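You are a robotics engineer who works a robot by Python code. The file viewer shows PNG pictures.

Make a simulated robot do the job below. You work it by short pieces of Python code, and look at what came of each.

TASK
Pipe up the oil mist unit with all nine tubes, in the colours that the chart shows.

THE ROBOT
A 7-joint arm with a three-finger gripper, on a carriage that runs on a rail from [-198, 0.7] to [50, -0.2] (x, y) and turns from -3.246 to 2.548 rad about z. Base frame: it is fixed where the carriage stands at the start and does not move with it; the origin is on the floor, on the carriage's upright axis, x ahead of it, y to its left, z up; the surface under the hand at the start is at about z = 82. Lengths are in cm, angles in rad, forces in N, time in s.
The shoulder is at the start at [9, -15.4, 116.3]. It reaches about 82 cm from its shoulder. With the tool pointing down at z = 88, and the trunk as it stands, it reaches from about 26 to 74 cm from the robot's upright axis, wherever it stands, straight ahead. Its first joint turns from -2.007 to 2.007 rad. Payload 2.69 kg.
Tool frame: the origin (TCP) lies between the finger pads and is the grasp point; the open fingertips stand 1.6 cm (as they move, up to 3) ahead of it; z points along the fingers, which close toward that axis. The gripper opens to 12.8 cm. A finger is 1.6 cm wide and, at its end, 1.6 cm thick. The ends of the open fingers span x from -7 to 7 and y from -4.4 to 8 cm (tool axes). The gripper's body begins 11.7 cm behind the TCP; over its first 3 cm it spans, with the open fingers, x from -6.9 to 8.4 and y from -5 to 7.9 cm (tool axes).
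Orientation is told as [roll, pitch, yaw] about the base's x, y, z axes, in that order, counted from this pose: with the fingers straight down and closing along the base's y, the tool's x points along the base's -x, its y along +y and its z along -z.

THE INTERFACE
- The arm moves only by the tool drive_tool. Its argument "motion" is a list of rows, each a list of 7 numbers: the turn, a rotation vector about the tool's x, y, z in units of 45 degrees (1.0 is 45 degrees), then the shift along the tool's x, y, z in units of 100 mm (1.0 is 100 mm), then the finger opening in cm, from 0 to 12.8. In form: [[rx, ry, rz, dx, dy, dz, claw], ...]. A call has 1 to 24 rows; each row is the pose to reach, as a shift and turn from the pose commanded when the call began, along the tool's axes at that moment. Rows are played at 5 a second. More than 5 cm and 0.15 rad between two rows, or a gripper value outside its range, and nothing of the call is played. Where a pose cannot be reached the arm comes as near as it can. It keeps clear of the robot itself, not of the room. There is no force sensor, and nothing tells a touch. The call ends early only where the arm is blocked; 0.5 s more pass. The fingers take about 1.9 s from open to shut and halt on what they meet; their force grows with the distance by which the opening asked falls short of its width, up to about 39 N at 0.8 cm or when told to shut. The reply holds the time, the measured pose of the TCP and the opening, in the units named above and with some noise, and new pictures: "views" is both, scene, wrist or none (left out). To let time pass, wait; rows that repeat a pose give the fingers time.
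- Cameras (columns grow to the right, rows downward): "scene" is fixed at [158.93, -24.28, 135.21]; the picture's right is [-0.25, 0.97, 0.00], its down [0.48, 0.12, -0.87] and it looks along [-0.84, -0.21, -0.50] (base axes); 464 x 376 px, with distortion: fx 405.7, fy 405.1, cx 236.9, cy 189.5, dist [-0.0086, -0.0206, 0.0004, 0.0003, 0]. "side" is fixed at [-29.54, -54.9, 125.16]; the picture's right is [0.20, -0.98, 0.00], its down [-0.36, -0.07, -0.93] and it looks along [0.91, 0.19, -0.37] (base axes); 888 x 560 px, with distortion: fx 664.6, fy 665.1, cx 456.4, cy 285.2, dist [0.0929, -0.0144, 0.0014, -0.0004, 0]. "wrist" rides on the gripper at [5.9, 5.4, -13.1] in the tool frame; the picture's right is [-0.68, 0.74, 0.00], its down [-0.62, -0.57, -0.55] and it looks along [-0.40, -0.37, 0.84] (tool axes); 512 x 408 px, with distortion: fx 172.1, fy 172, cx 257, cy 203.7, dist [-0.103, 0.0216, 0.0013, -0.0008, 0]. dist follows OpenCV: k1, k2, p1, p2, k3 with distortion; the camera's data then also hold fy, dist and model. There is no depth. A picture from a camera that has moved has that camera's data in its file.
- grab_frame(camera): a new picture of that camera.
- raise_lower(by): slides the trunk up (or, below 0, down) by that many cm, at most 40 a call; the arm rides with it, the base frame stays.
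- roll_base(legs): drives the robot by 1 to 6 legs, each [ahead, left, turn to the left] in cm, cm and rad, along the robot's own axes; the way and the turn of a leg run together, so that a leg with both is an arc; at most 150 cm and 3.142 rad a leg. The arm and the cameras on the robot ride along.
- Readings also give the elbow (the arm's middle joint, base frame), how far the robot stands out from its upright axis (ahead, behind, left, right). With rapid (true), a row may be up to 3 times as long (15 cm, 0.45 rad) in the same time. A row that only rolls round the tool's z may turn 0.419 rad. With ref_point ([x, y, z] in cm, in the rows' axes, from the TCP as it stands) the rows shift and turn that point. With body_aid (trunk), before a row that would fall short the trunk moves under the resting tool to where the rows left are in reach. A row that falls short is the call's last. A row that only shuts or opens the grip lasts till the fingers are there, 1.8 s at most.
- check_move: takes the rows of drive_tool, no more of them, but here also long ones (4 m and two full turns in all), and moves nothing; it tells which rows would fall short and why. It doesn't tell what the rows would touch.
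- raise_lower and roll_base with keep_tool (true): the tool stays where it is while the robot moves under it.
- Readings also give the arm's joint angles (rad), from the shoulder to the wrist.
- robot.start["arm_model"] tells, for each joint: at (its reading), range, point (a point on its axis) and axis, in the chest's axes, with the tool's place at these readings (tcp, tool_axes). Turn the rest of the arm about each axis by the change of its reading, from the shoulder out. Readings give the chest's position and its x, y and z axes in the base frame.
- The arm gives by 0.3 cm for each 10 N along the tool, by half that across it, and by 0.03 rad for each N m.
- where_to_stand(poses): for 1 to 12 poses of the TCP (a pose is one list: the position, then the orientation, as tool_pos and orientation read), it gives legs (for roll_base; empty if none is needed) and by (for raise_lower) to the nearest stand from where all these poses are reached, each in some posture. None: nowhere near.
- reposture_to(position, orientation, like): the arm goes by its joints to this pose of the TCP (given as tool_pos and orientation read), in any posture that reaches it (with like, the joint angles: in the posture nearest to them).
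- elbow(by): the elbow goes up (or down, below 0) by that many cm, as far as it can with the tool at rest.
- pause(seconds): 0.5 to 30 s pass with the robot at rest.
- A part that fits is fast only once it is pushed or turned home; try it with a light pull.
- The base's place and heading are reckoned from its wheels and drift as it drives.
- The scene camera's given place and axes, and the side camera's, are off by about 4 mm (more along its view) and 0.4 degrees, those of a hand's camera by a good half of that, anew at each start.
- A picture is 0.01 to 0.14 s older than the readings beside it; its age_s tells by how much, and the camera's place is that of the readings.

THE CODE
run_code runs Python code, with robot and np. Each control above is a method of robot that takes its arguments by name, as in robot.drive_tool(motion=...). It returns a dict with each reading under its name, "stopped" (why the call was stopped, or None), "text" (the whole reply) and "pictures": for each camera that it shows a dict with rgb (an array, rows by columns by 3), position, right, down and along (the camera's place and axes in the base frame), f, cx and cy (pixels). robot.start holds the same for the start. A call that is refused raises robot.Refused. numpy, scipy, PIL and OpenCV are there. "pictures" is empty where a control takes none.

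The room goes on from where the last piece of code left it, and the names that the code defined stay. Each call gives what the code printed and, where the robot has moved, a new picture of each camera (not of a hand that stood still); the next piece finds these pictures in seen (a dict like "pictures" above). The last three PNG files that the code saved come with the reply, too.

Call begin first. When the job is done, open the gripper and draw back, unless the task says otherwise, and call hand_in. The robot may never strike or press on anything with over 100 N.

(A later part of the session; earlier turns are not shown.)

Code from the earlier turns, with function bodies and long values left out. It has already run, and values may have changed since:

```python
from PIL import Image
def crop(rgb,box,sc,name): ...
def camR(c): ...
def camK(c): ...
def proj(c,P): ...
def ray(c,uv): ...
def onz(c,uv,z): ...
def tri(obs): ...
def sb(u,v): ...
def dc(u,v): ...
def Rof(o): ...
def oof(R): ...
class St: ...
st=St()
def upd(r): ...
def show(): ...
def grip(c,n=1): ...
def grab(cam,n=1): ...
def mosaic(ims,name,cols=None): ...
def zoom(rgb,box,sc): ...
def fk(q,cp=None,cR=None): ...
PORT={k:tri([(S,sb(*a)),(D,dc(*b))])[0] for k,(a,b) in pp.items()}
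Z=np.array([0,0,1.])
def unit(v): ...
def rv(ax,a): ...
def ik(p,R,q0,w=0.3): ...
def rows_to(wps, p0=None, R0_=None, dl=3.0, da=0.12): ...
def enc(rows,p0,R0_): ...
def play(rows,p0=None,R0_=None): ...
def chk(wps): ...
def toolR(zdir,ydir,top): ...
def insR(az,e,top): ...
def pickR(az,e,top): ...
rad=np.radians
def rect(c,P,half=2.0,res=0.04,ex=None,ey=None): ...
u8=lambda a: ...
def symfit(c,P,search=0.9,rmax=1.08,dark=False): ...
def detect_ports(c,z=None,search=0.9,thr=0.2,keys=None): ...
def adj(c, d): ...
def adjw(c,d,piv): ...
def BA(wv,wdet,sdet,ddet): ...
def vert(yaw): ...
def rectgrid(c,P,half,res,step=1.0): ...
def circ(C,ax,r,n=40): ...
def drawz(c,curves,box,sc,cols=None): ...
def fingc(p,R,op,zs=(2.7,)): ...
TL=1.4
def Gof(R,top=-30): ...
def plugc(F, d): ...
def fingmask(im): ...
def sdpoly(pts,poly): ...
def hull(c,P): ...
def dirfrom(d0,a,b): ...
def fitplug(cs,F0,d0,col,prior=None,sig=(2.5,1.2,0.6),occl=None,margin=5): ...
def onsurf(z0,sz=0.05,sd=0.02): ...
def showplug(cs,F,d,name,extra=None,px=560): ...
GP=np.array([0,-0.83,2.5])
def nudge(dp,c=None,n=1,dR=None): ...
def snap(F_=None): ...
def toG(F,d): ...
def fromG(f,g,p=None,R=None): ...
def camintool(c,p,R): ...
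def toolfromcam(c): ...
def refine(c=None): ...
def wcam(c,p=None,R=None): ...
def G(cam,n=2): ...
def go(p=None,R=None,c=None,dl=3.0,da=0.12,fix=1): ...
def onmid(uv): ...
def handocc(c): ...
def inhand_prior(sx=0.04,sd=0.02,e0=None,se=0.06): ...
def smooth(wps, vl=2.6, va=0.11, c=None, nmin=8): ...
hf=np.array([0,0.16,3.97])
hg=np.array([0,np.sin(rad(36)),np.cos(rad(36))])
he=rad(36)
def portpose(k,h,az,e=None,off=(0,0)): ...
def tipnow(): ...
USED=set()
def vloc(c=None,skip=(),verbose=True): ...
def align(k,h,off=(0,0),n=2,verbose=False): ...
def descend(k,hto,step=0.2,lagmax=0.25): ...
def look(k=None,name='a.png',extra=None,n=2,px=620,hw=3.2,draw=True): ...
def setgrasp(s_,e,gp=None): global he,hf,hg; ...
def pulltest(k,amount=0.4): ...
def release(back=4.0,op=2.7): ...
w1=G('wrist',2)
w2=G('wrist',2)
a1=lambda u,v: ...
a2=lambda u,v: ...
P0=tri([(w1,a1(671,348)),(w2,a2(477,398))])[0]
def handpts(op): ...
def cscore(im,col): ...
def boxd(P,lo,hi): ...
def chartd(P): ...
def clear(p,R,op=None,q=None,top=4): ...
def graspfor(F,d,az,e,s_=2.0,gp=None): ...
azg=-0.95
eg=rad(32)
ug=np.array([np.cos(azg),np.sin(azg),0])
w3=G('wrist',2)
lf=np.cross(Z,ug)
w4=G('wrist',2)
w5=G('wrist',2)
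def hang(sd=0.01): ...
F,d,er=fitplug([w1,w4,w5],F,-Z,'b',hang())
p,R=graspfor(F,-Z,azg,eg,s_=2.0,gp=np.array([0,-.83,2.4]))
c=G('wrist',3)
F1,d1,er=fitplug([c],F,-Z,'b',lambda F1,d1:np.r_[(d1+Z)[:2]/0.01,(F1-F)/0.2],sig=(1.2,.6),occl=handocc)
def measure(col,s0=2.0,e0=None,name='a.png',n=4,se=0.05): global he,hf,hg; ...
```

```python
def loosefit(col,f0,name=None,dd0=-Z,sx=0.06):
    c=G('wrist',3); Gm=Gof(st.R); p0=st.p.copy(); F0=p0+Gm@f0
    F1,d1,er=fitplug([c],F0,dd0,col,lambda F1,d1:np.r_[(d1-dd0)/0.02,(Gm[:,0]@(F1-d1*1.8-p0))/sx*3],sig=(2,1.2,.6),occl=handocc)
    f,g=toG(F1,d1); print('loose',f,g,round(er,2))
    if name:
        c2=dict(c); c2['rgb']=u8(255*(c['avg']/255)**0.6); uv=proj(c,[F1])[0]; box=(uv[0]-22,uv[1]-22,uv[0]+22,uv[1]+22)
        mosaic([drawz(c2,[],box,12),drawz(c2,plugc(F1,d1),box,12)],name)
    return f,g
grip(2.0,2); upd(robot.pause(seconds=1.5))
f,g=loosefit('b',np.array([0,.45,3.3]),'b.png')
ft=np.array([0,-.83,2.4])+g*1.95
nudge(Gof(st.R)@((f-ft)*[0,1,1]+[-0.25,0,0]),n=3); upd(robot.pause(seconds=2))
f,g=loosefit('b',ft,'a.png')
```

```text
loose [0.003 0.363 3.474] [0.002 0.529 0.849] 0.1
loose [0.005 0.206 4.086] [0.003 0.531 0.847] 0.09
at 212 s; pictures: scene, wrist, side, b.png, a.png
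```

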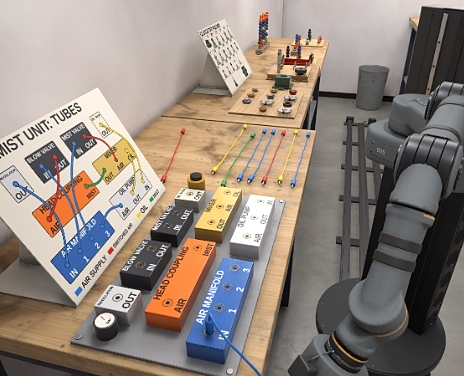

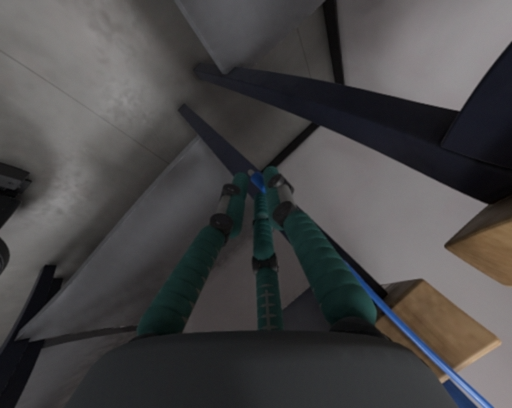

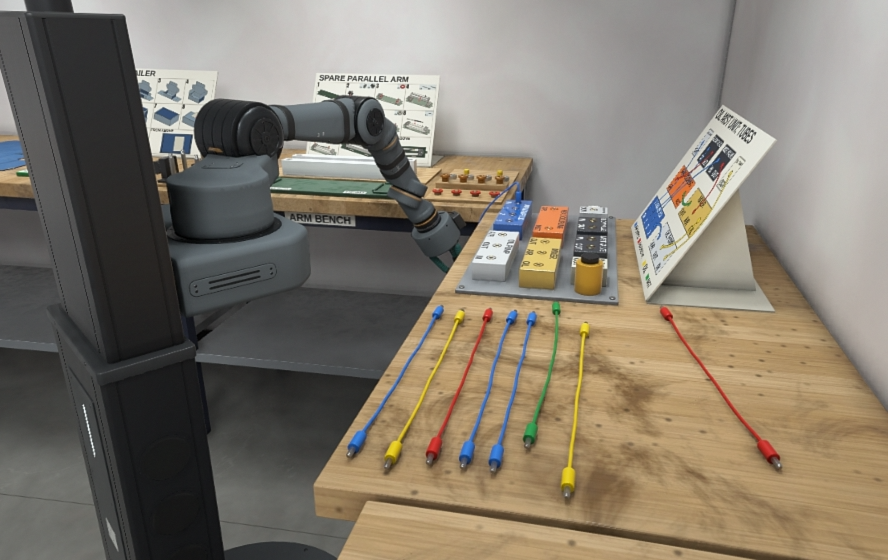

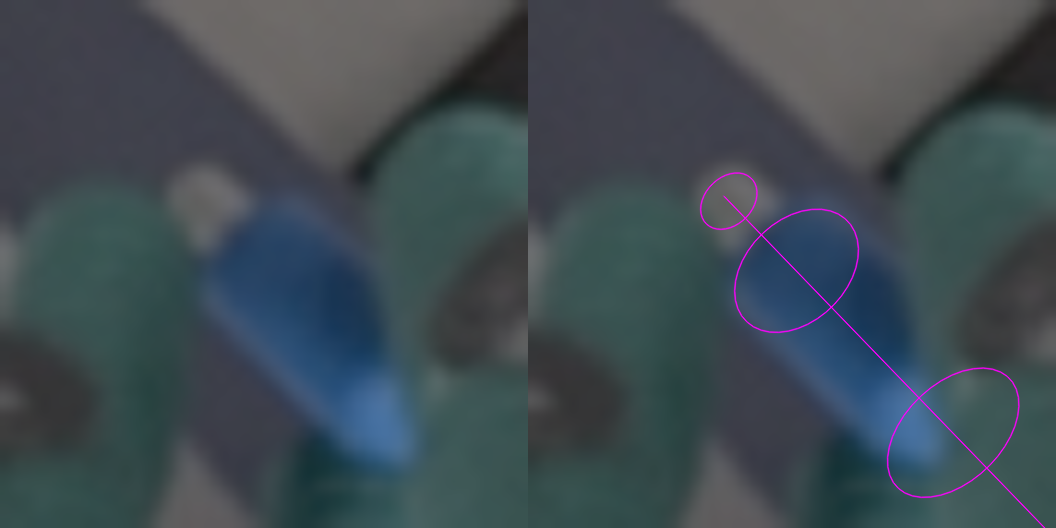

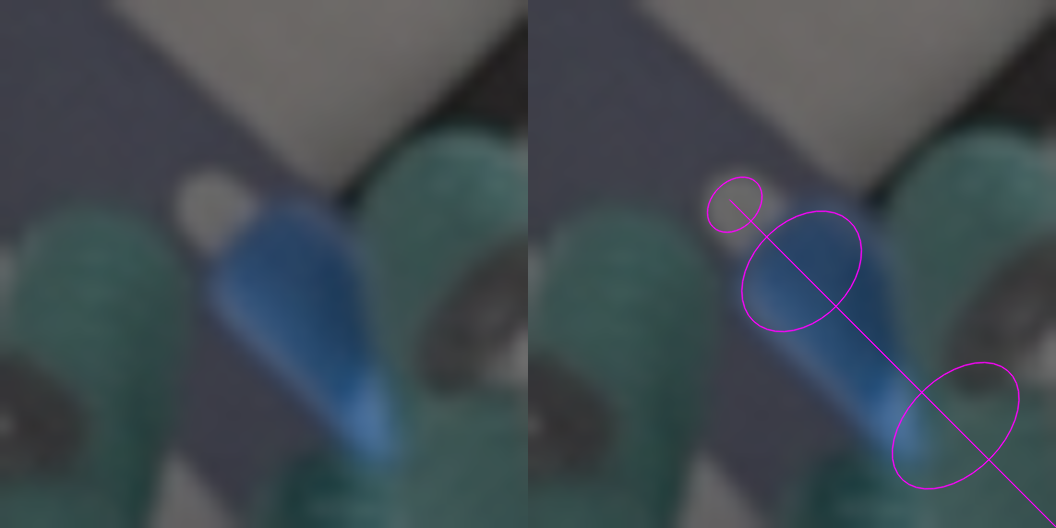

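```python
grip(1.4,2); grip(0,2)
measure('b',1.95,eg,name='b.png')
R=st.R.copy()
if st.open>1.55:
    smooth([([117,-21,80],R),([110,-23,97],insR(-0.8,he,-30))]); show()
    measure('b',1.95,eg,name='a.png')
```

```text
in hand f [0.    0.274 3.864] e 35.4 pinch s 1.91 z 2.31 third finger clearance -0.32 err 0.15 open 1.68
t 218.0 p [110.007 -22.877  96.894] o [0.343, -0.526, -1.423] open 1.68 q [-0.956  0.675  0.332  2.033 -0.972  0.356  1.642] elbow [81.3, -4.05, 133.85] base [50.03, -0.06, -0.665] chest [49.79, -0.25, 107.92]
in hand f [0.    0.298 2.604] e 30.9 pinch s 2.20 z 0.72 third finger clearance -1.21 err 0.40 open 1.68
at 218 s; pictures: scene, wrist, side, b.png, a.png
```

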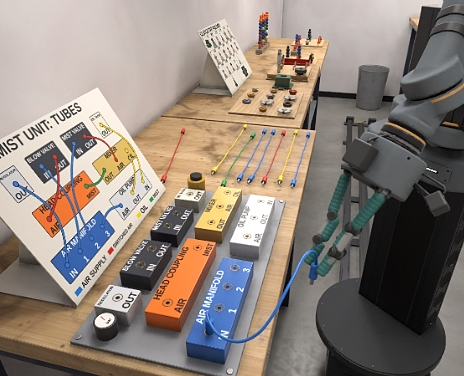

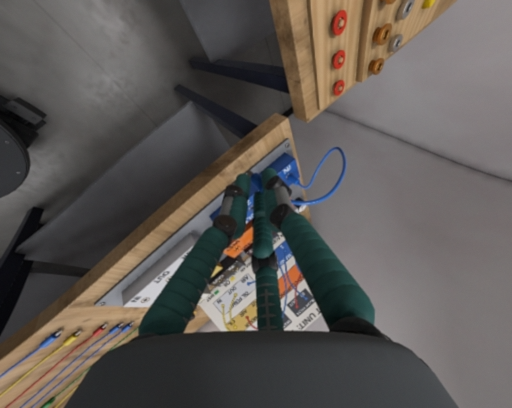

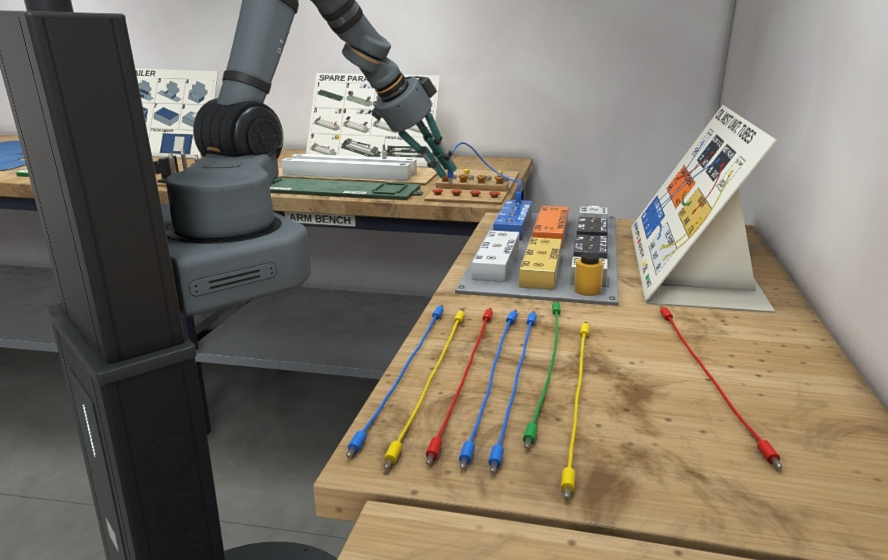

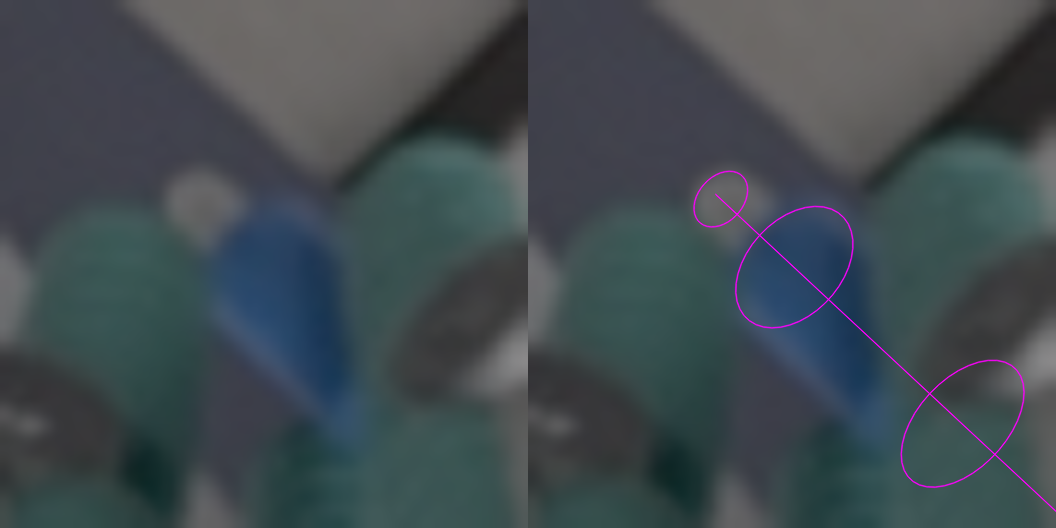

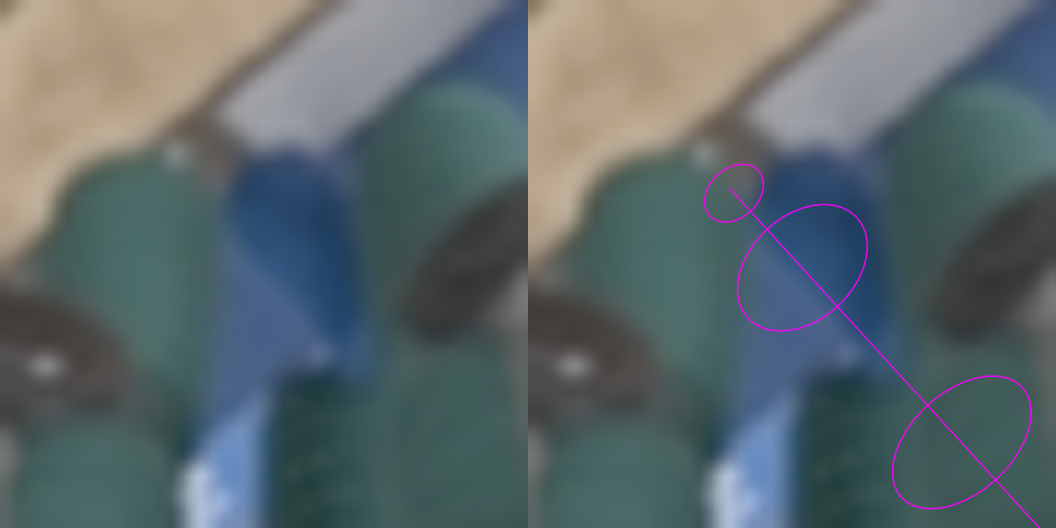

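```python
smooth([([107,-19,97],insR(-1.0,rad(32),-30))]); upd(robot.pause(seconds=1))
def measure(col,s0=2.0,e0=None,name='a.png',n=4,se=0.03,others=('scene',),use=None):
    global hf,hg,he
    e0=he if e0 is None else e0
    g0=np.array([0,np.sin(e0),np.cos(e0)]); cs=[G('wrist',n)]+[G(o,n) for o in others]; F0,d0=fromG(GP+g0*s0,g0); res=[]; ims=[]
    for i,c in enumerate(cs):
        F,d,er=fitplug([c],F0,d0,col,inhand_prior(0.01,0.005,e0,se),sig=(1.2,.6),occl=handocc if i==0 else None); f,g=toG(F,d); res.append((f*[0,1,1],unit(g*[0,1,1])))
        e_=np.arctan2(g[1],g[2]); tp=f+g*1.2; t=(f[1]-GP[1])/g[1]
        print(('wrist',*others)[i],'f',f[1:],'e %.1f'%np.degrees(e_),'tip n %.2f'%(tp[1]*np.cos(e0)-tp[2]*np.sin(e0)),'tip s %.2f'%(tp@g0),'pinch s %.2f z %.2f'%(t,f[2]-t*g[2]),'3rd clear %.2f'%-(np.array([0,2.16,2.55])@g+.3-f@g),'err %.2f'%er)
        c2=dict(c); c2['rgb']=u8(255*(c['avg']/255)**0.65); uv=proj(c,[F])[0]; h=int(max(16,2.7*c['f']/((F-c['position'])@c['along']))); box=(uv[0]-h,uv[1]-h,uv[0]+h,uv[1]+h)
        ims+=[drawz(c2,[],box,225/h),drawz(c2,plugc(F,d)+(fingc(st.p,st.R,st.open,(2.8,)) if i else []),box,225/h)]
    mosaic(ims,name,4 if len(ims)>2 else 2); print('open',st.open)
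    hf,hg=res[use or 0]; he=np.arctan2(hg[1],hg[2]); return res
res=measure('b',1.95,rad(32),others=('scene','side'))
```

```text
wrist f [0.362 3.962] e 32.4 tip n -1.78 tip s 4.75 pinch s 2.23 z 2.08 3rd clear -0.07 err 0.15
scene f [0.249 4.123] e 31.3 tip n -1.99 tip s 4.83 pinch s 2.08 z 2.35 3rd clear 0.05 err 0.10
side f [0.25  4.254] e 32.0 tip n -2.04 tip s 4.94 pinch s 2.04 z 2.53 3rd clear 0.13 err 0.11
open 1.68
at 221 s; pictures: scene, wrist, side, a.png
```

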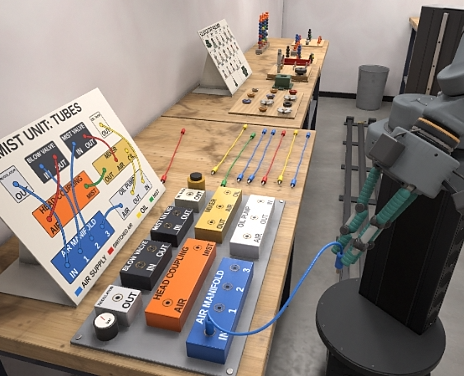

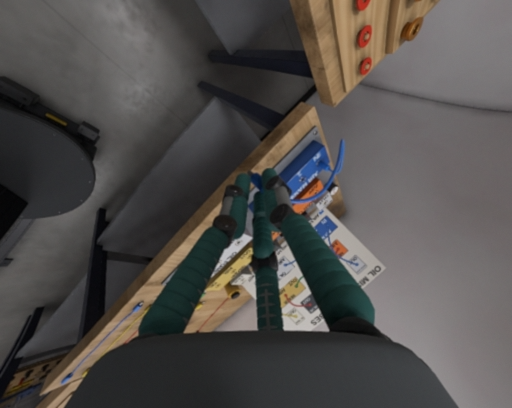

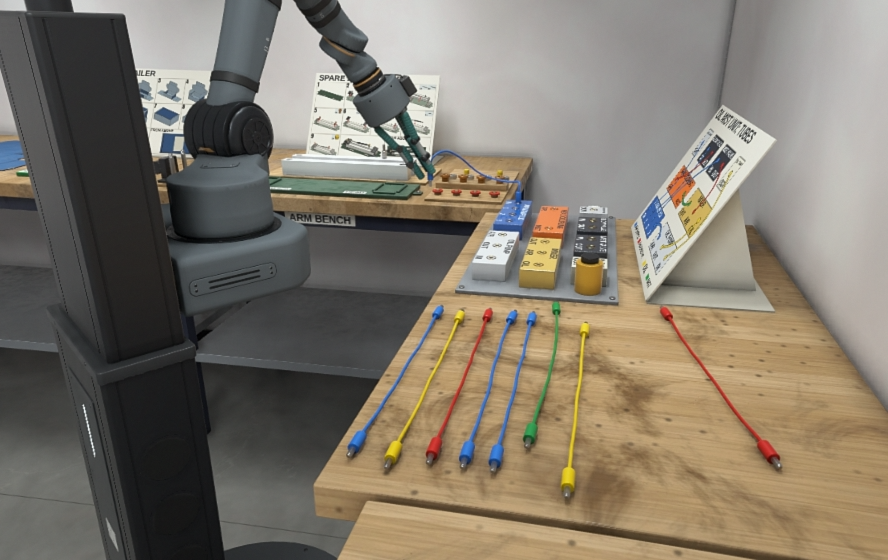

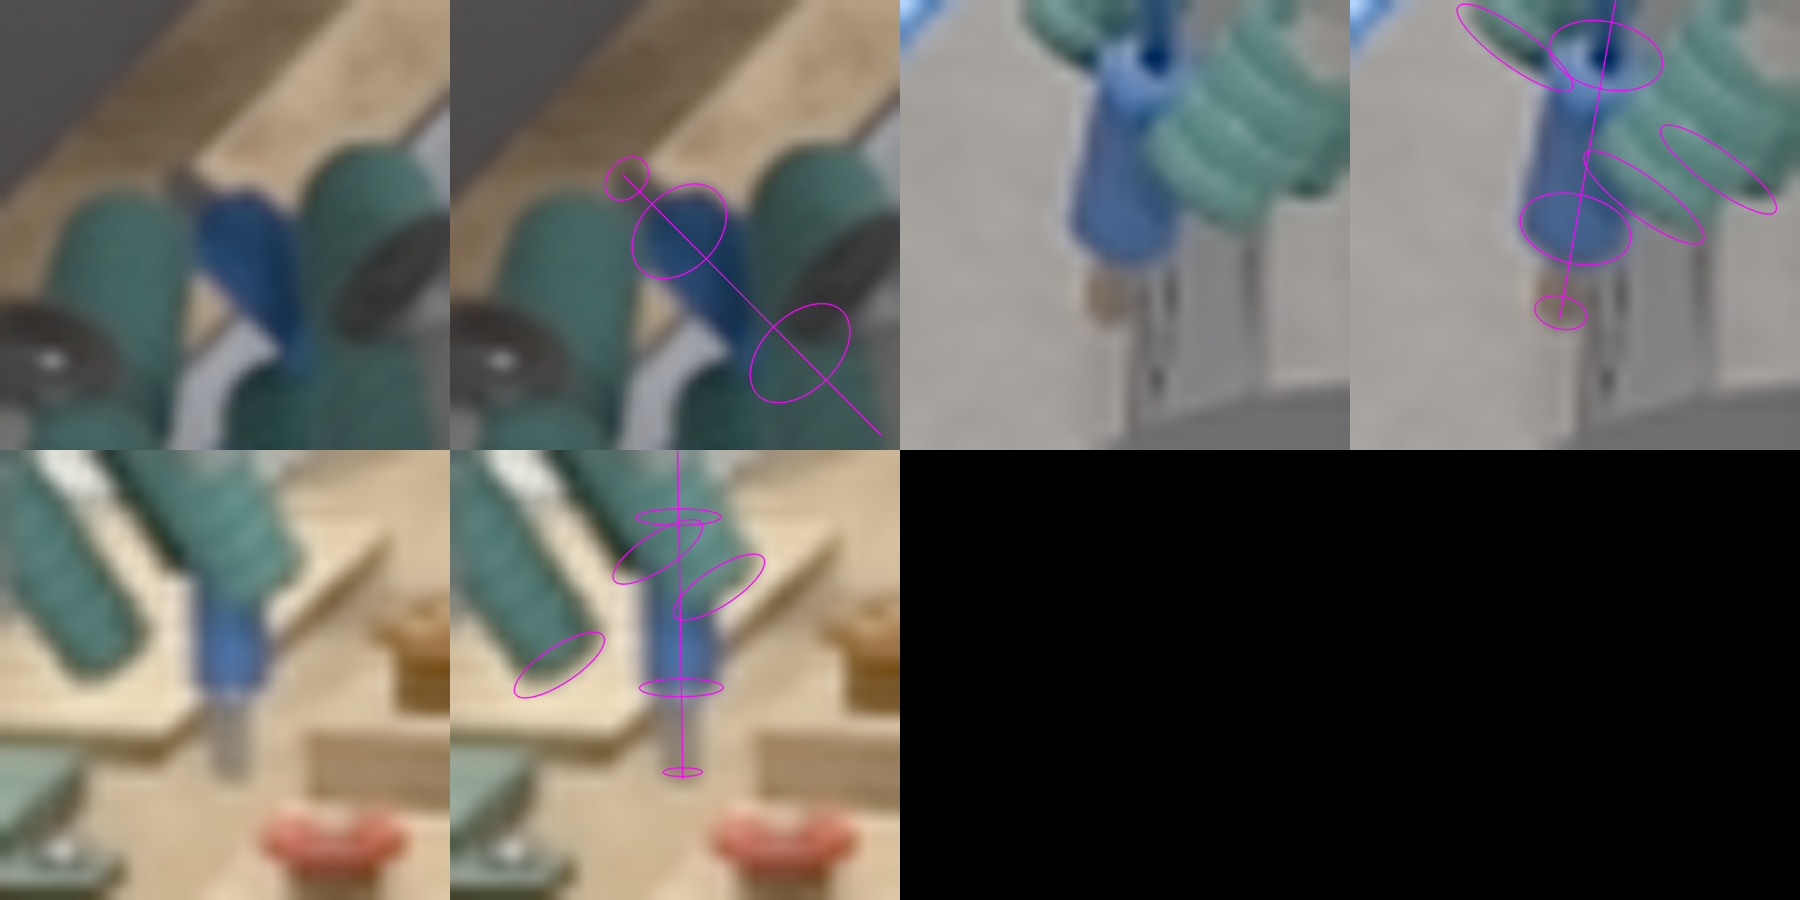

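```python
def measure(col,s0=2.0,e0=None,name='a.png',n=4,se=0.03,others=('scene',),loc=True):
    global hf,hg,he
    e0=he if e0 is None else e0
    g0=np.array([0,np.sin(e0),np.cos(e0)]); w_=G('wrist',n)
    if loc: w_=vloc(w_)
    cs=[w_]+[G(o,n) for o in others]; F0,d0=fromG(GP+g0*s0,g0); ims=[]
    F,d,er=fitplug(cs,F0,d0,col,inhand_prior(0.015,0.03,e0,se),sig=(1.2,.6),occl=lambda c:handocc(c) if c is w_ else []); f,g=toG(F,d)
    e_=np.arctan2(g[1],g[2]); tp=f+g*1.2; t=(f[1]-GP[1])/g[1]
    print('f',f,'e %.1f lat %.1f'%(np.degrees(e_),np.degrees(g[0])),'tip x %.2f n %.2f'%(tp[0],tp[1]*np.cos(e0)-tp[2]*np.sin(e0)),'s %.2f'%(tp@g0),'pinch s %.2f z %.2f'%(t,f[2]-t*g[2]),'3rd clear %.2f'%-(np.array([0,2.16,2.55])@g+.3-f@g),'err %.2f'%er,'open',st.open)
    for i,c in enumerate(cs):
        c2=dict(c); c2['rgb']=u8(255*(c['avg']/255)**0.65); uv=proj(c,[F])[0]; h=int(max(16,2.7*c['f']/((F-c['position'])@c['along']))); box=(uv[0]-h,uv[1]-h,uv[0]+h,uv[1]+h)
        ims+=[drawz(c2,[],box,225/h),drawz(c2,plugc(F,d)+(fingc(st.p,st.R,st.open,(2.8,)) if i else []),box,225/h)]
    mosaic(ims,name,4 if len(ims)>2 else 2)
    hf,hg,he=f,g,e_
measure('b',2.05,rad(32),others=('scene','side'),name='b.png')
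def portpose(k,h,az,e=None,off=(0,0)):
    R=insR(az,he if e is None else e,-30)
    if e is None:
        d=Gof(R)@hg; ax=np.cross(d,-Z)
        if np.linalg.norm(ax)>1e-6: R=rv(ax,0.7*np.arcsin(np.linalg.norm(ax)))@R
    tip=Gof(R)@(hf+hg*TL)
    return PORT[k]+[off[0],off[1],h]-tip,R
path=[([106,-30,101],insR(-0.7,he,-30)),([106,-43,100],insR(-0.5,he,-30)),([110,-52,97],insR(-0.35,he,-30))]
print(chk(path+[portpose('rOUT',1,-0.35),portpose('rOUT',-2.5,-0.35)]))
smooth(path); show()
```

```text
vloc ['pAIR'] [ 0.   -0.03  0.06] [-0.5  0.3  0.2] res 0.06
f [0.121 0.317 4.228] e 31.5 lat 2.7 tip x 0.18 n -1.98 s 4.95 pinch s 2.20 z 2.36 3rd clear 0.17 err 0.12 open 1.68
every row is in reach
t 225.4 p [110.031 -51.862  97.1  ] o [0.298, -0.471, -0.947] open 1.68 q [ 0.215 -0.113  0.717  1.269  0.143  0.782 -0.314] elbow [80.09, -31.31, 127.18] base [50.03, -0.06, -0.665] chest [49.78, -0.27, 107.92]
at 225 s; pictures: scene, wrist, side, b.png
```

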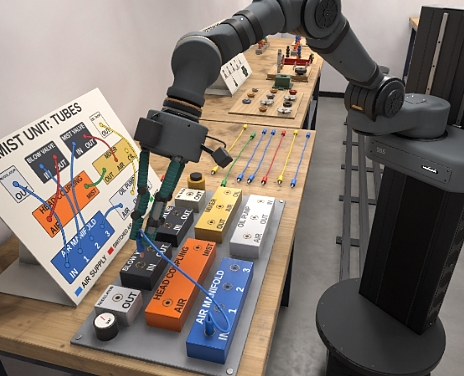

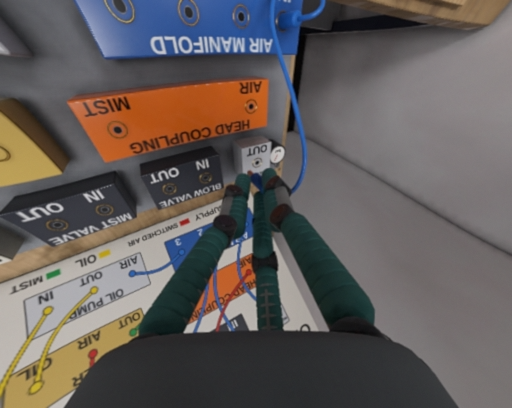

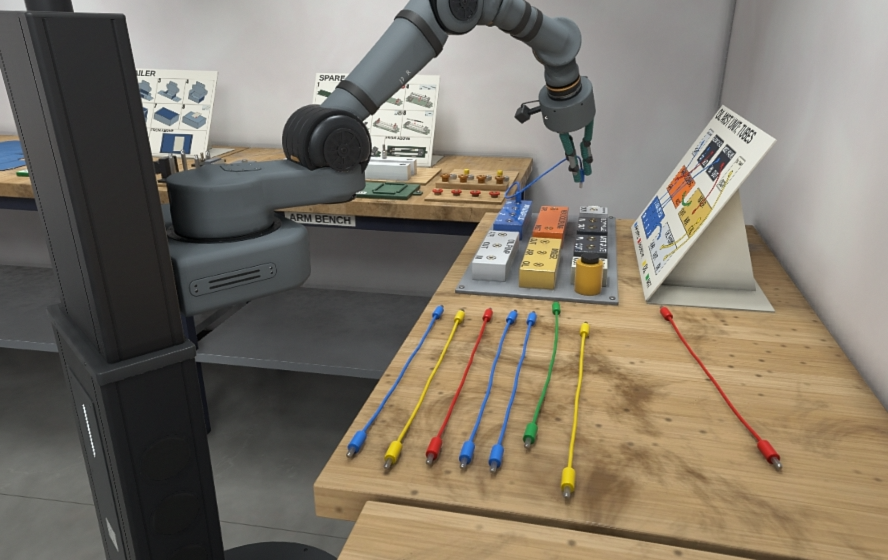

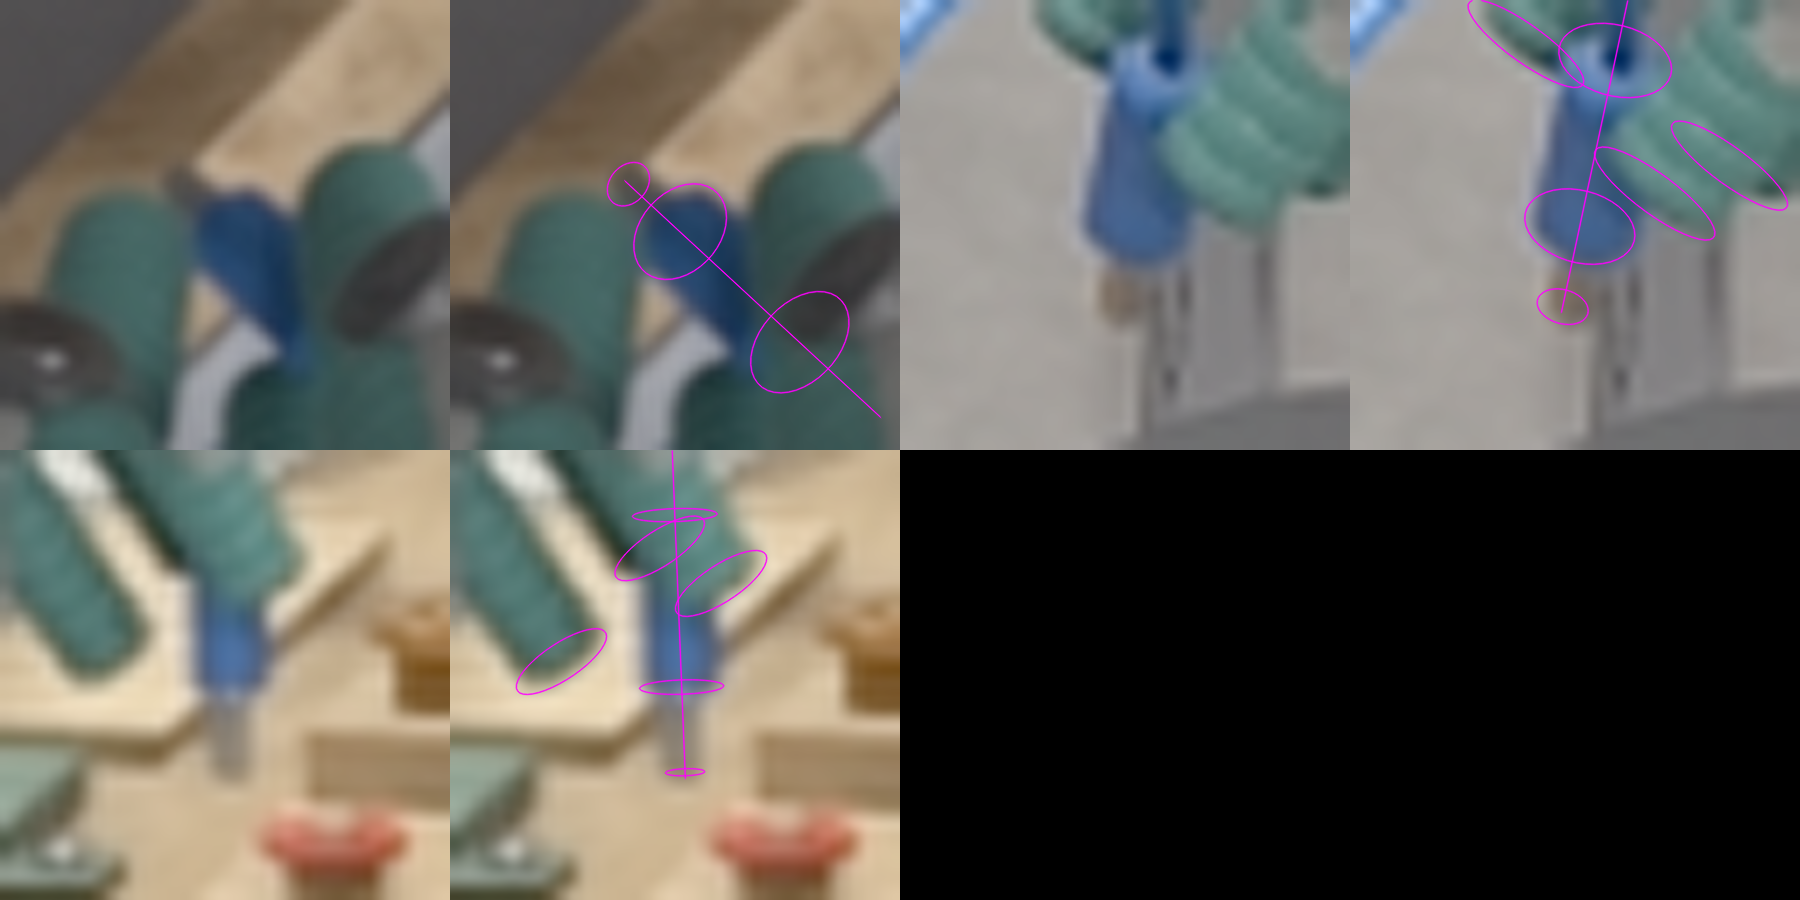

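```python
az=-0.35
p,R=portpose('rOUT',1.5,az); print(clear(p-Z*3,R,q=ik(p,R,st.q)[0]))
smooth([(p,R)],vl=1.5); show()
measure('b',2.1,rad(32),others=('scene','side'),name='b.png')
p,R=portpose('rOUT',0.8,az); go(p,R,dl=0.5)
align('rOUT',0.5)
cs=look('rOUT',n=3)
```

```text
[(0.6, 'blocks', 'fing'), (2.4, 'gauge', 'fing'), (4.8, 'bench', 'fing'), (8.9, 'frame', 'fing')]
t 228.1 p [114.383 -54.946  92.933] o [0.329, -0.451, -0.961] open 1.68 q [ 0.18  -0.068  1.028  0.815  0.082  0.963 -0.319] elbow [83.69, -34.24, 119.88] base [50.03, -0.06, -0.665] chest [49.79, -0.27, 107.92]
 vloc ['hAIR', 'vIN', 'bOUT', 'bIN'] [0.04 0.07 0.  ] [-0.2  0.6  0.6] res 0.08
f [0.06  0.275 4.18 ] e 31.5 lat 1.3 tip x 0.09 n -1.99 s 4.89 pinch s 2.11 z 2.38 3rd clear 0.10 err 0.20 open 1.68
aligned [-0.02 -0.01  0.51]
at 231 s; pictures: scene, wrist, side, b.png, a.png
```

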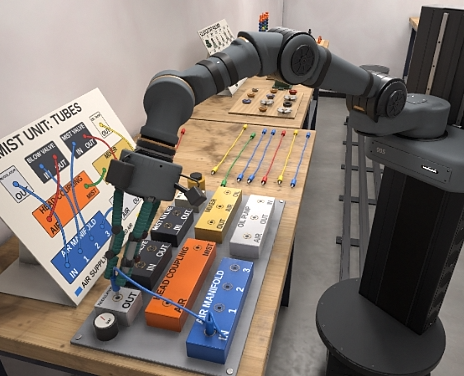

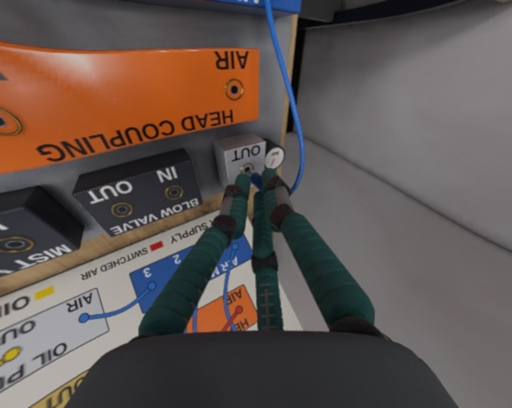

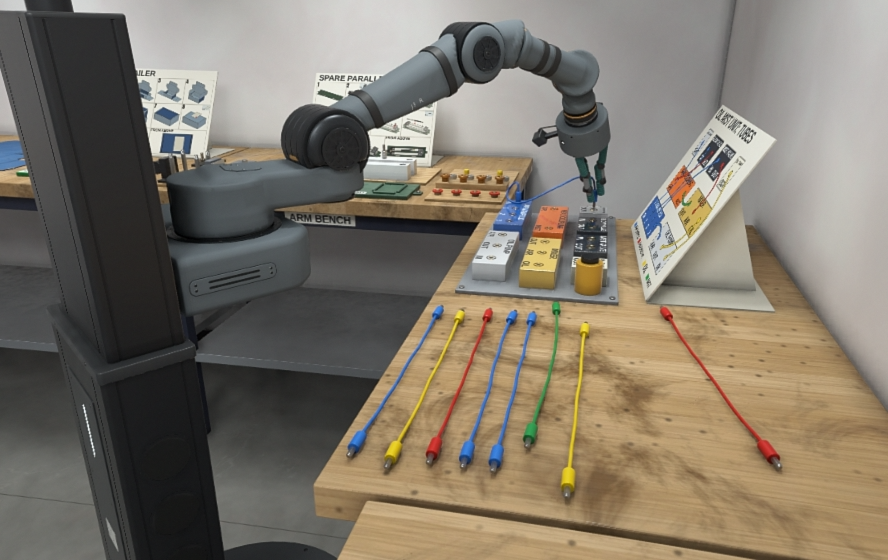

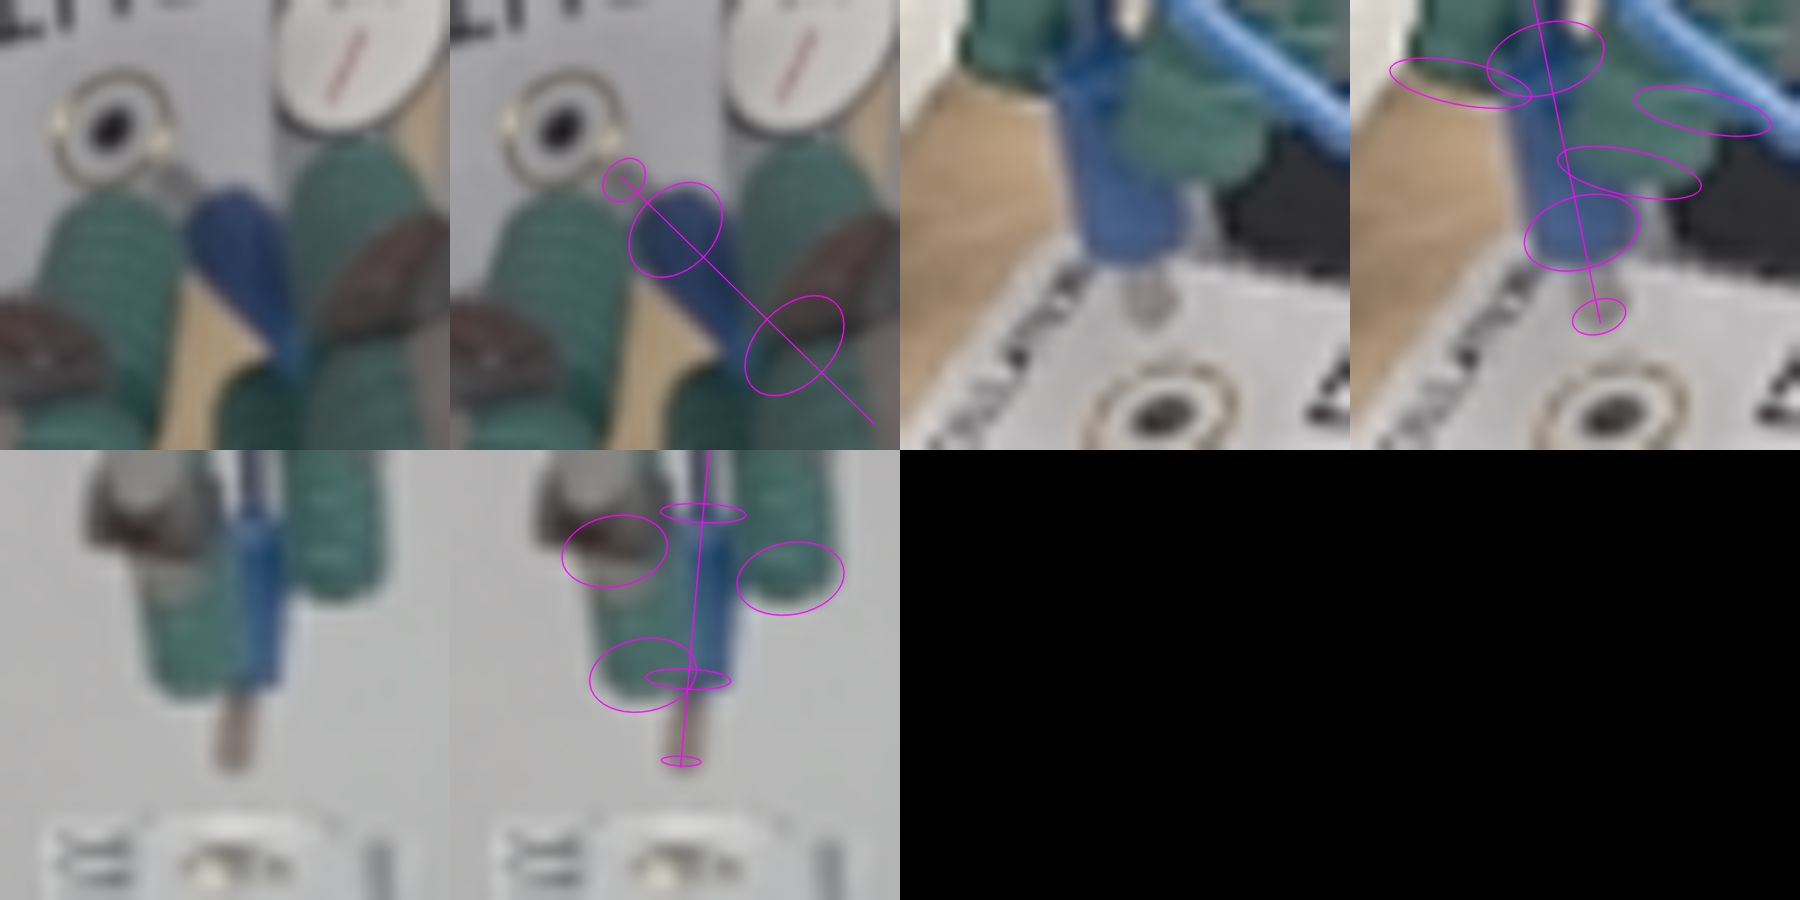

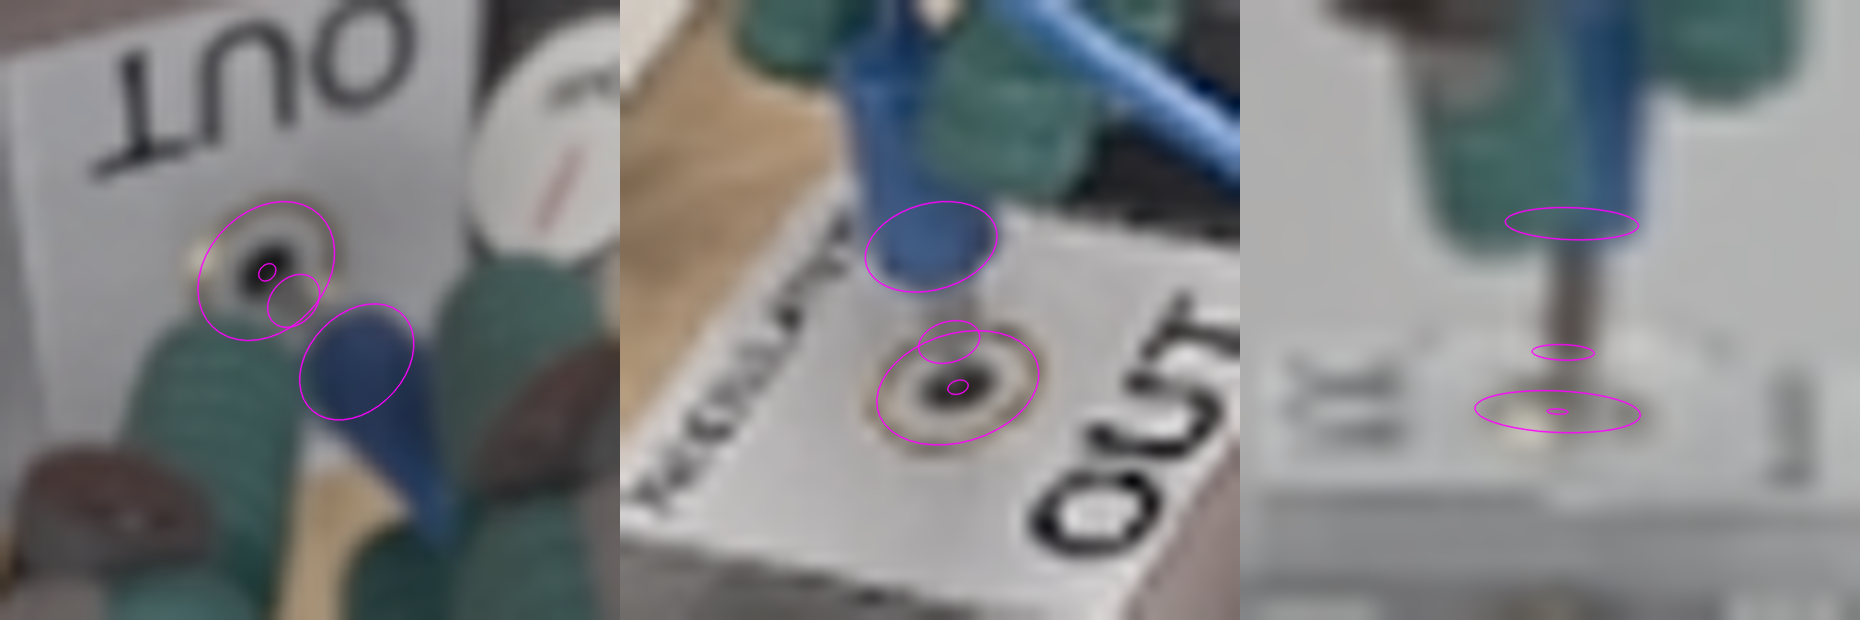

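```python
def descend(k,hto,step=0.2,lagmax=0.25,quiet=False):
    log=[]
    while st.hc>hto+1e-3:
        s_=min(step,st.hc-hto); nudge([0,0,-s_]); st.hc-=s_; c=vloc(skip=[k],verbose=False); t=tipnow()-PORT[k]; st.lag=t[2]-st.hc; st.depth=t[2]
        log.append('%.2f/%.2f'%(t[2],st.lag))
        if st.lag>lagmax or st.r['stopped']: break
    print('tip/lag',' '.join(log),'xy',t[:2].round(2),'open',st.open)
def enter(k,offs=((0,0),(.12,0),(-.12,0),(0,.12),(0,-.12),(.15,.15),(-.15,.15),(.15,-.15),(-.15,-.15))):
    for i,o in enumerate(offs):
        if i: nudge([0,0,0.35-st.hc],n=2)
        align(k,0.3,off=o)
        descend(k,-0.75,step=0.175,lagmax=0.3)
        if st.depth<-0.33: return True
    nudge([0,0,0.5-st.hc],n=2); return False
def push(k): descend(k,-2.7,step=0.2,lagmax=1.0)
if enter('rOUT'): push('rOUT')
seat=plugc(PORT['rOUT'],-Z)[:2]
cs=look('rOUT',n=3,extra=seat)
```

```text
aligned [0.03 0.02 0.33]
tip/lag 0.15/0.00 -0.05/-0.03 -0.25/-0.05 -0.34/0.03 -0.40/0.15 -0.49/0.23 -0.66/0.09 xy [ 0.03 -0.02] open 1.68
tip/lag -0.77/0.18 -0.80/0.35 -0.83/0.52 -0.89/0.66 -1.01/0.74 -1.42/0.53 -1.41/0.74 -1.42/0.93 -1.41/1.14 xy [ 0.04 -0.07] open 1.68
at 239 s; pictures: scene, wrist, side, a.png
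```

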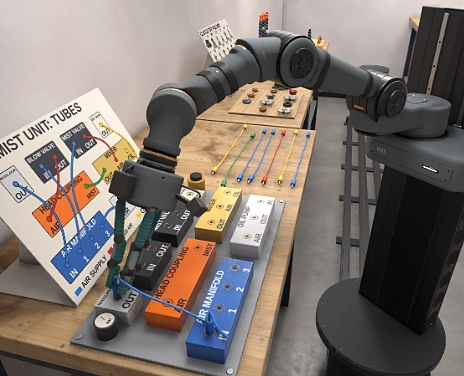

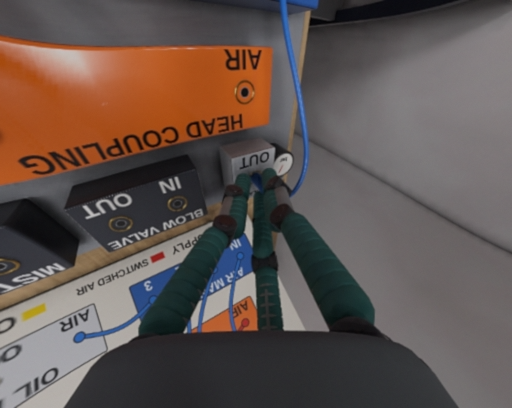

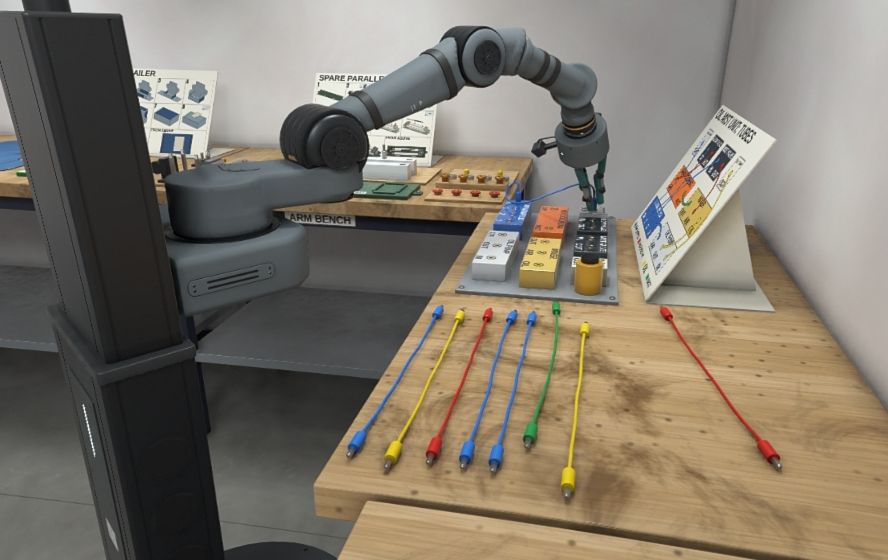

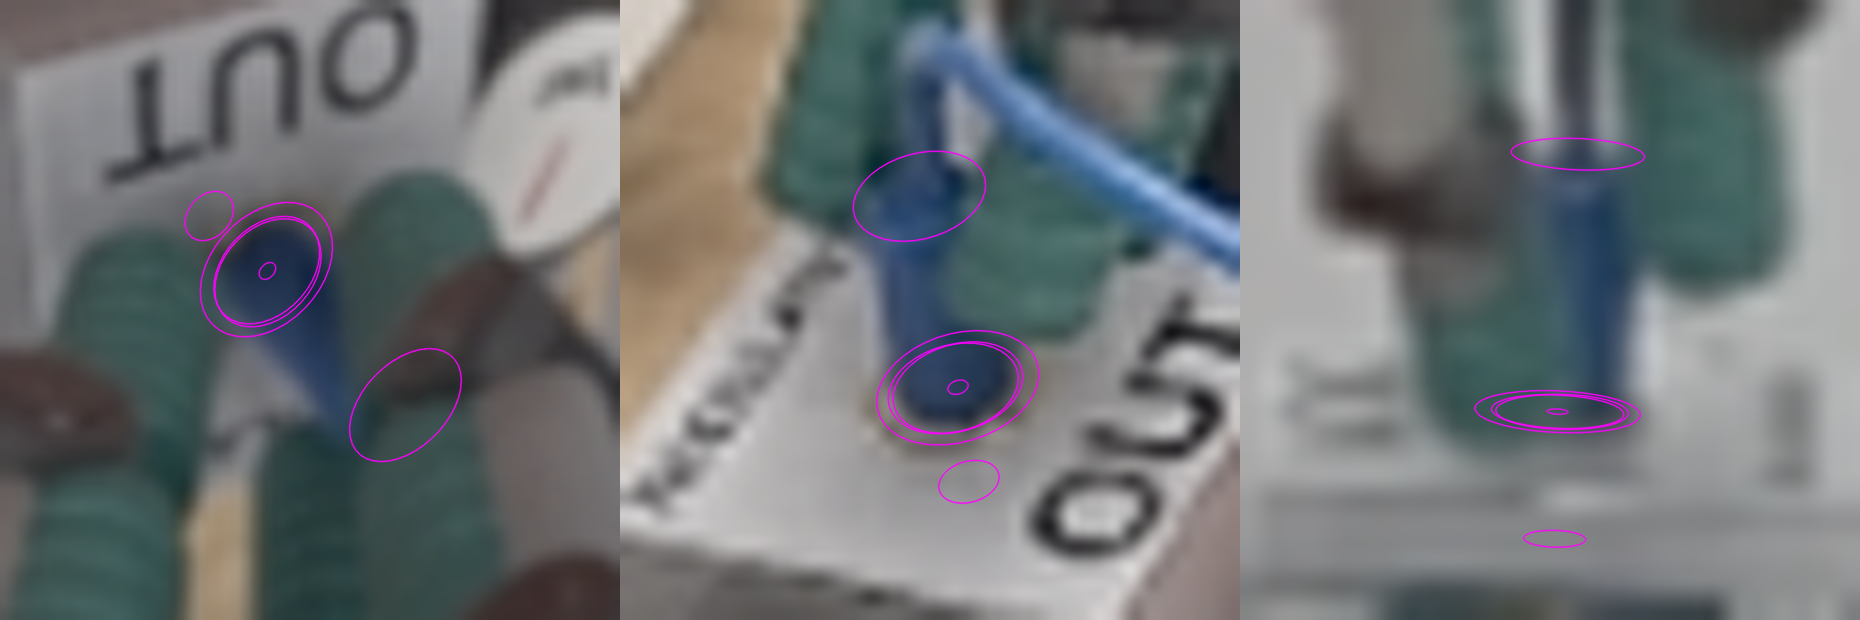

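```python
pulltest('rOUT'); release(5); USED.add('rOUT')
smooth([([100,-48,104],insR(-0.5,rad(28),-30))]); show()
sc=G('scene',3); Image.fromarray(zoom(sc['rgb'],(60,200,300,376),5)).save('a.png')
w=G('wrist',2); Image.fromarray(zoom(w['rgb'],(100,0,400,260),4)).save('b.png')
```

```text
pull: pushed -1.40 eased -1.46 pulled -1.44 (cmd -1.00)
t 246.9 p [100.016 -47.933 104.145] o [0.256, -0.422, -1.071] open 2.7 q [ 0.209 -0.058  0.312  1.63  -0.009  0.864 -0.155] elbow [72.86, -24.77, 134.33] base [50.03, -0.06, -0.665] chest [49.8, -0.21, 107.89]
at 247 s; pictures: scene, wrist, side, a.png, b.png
```

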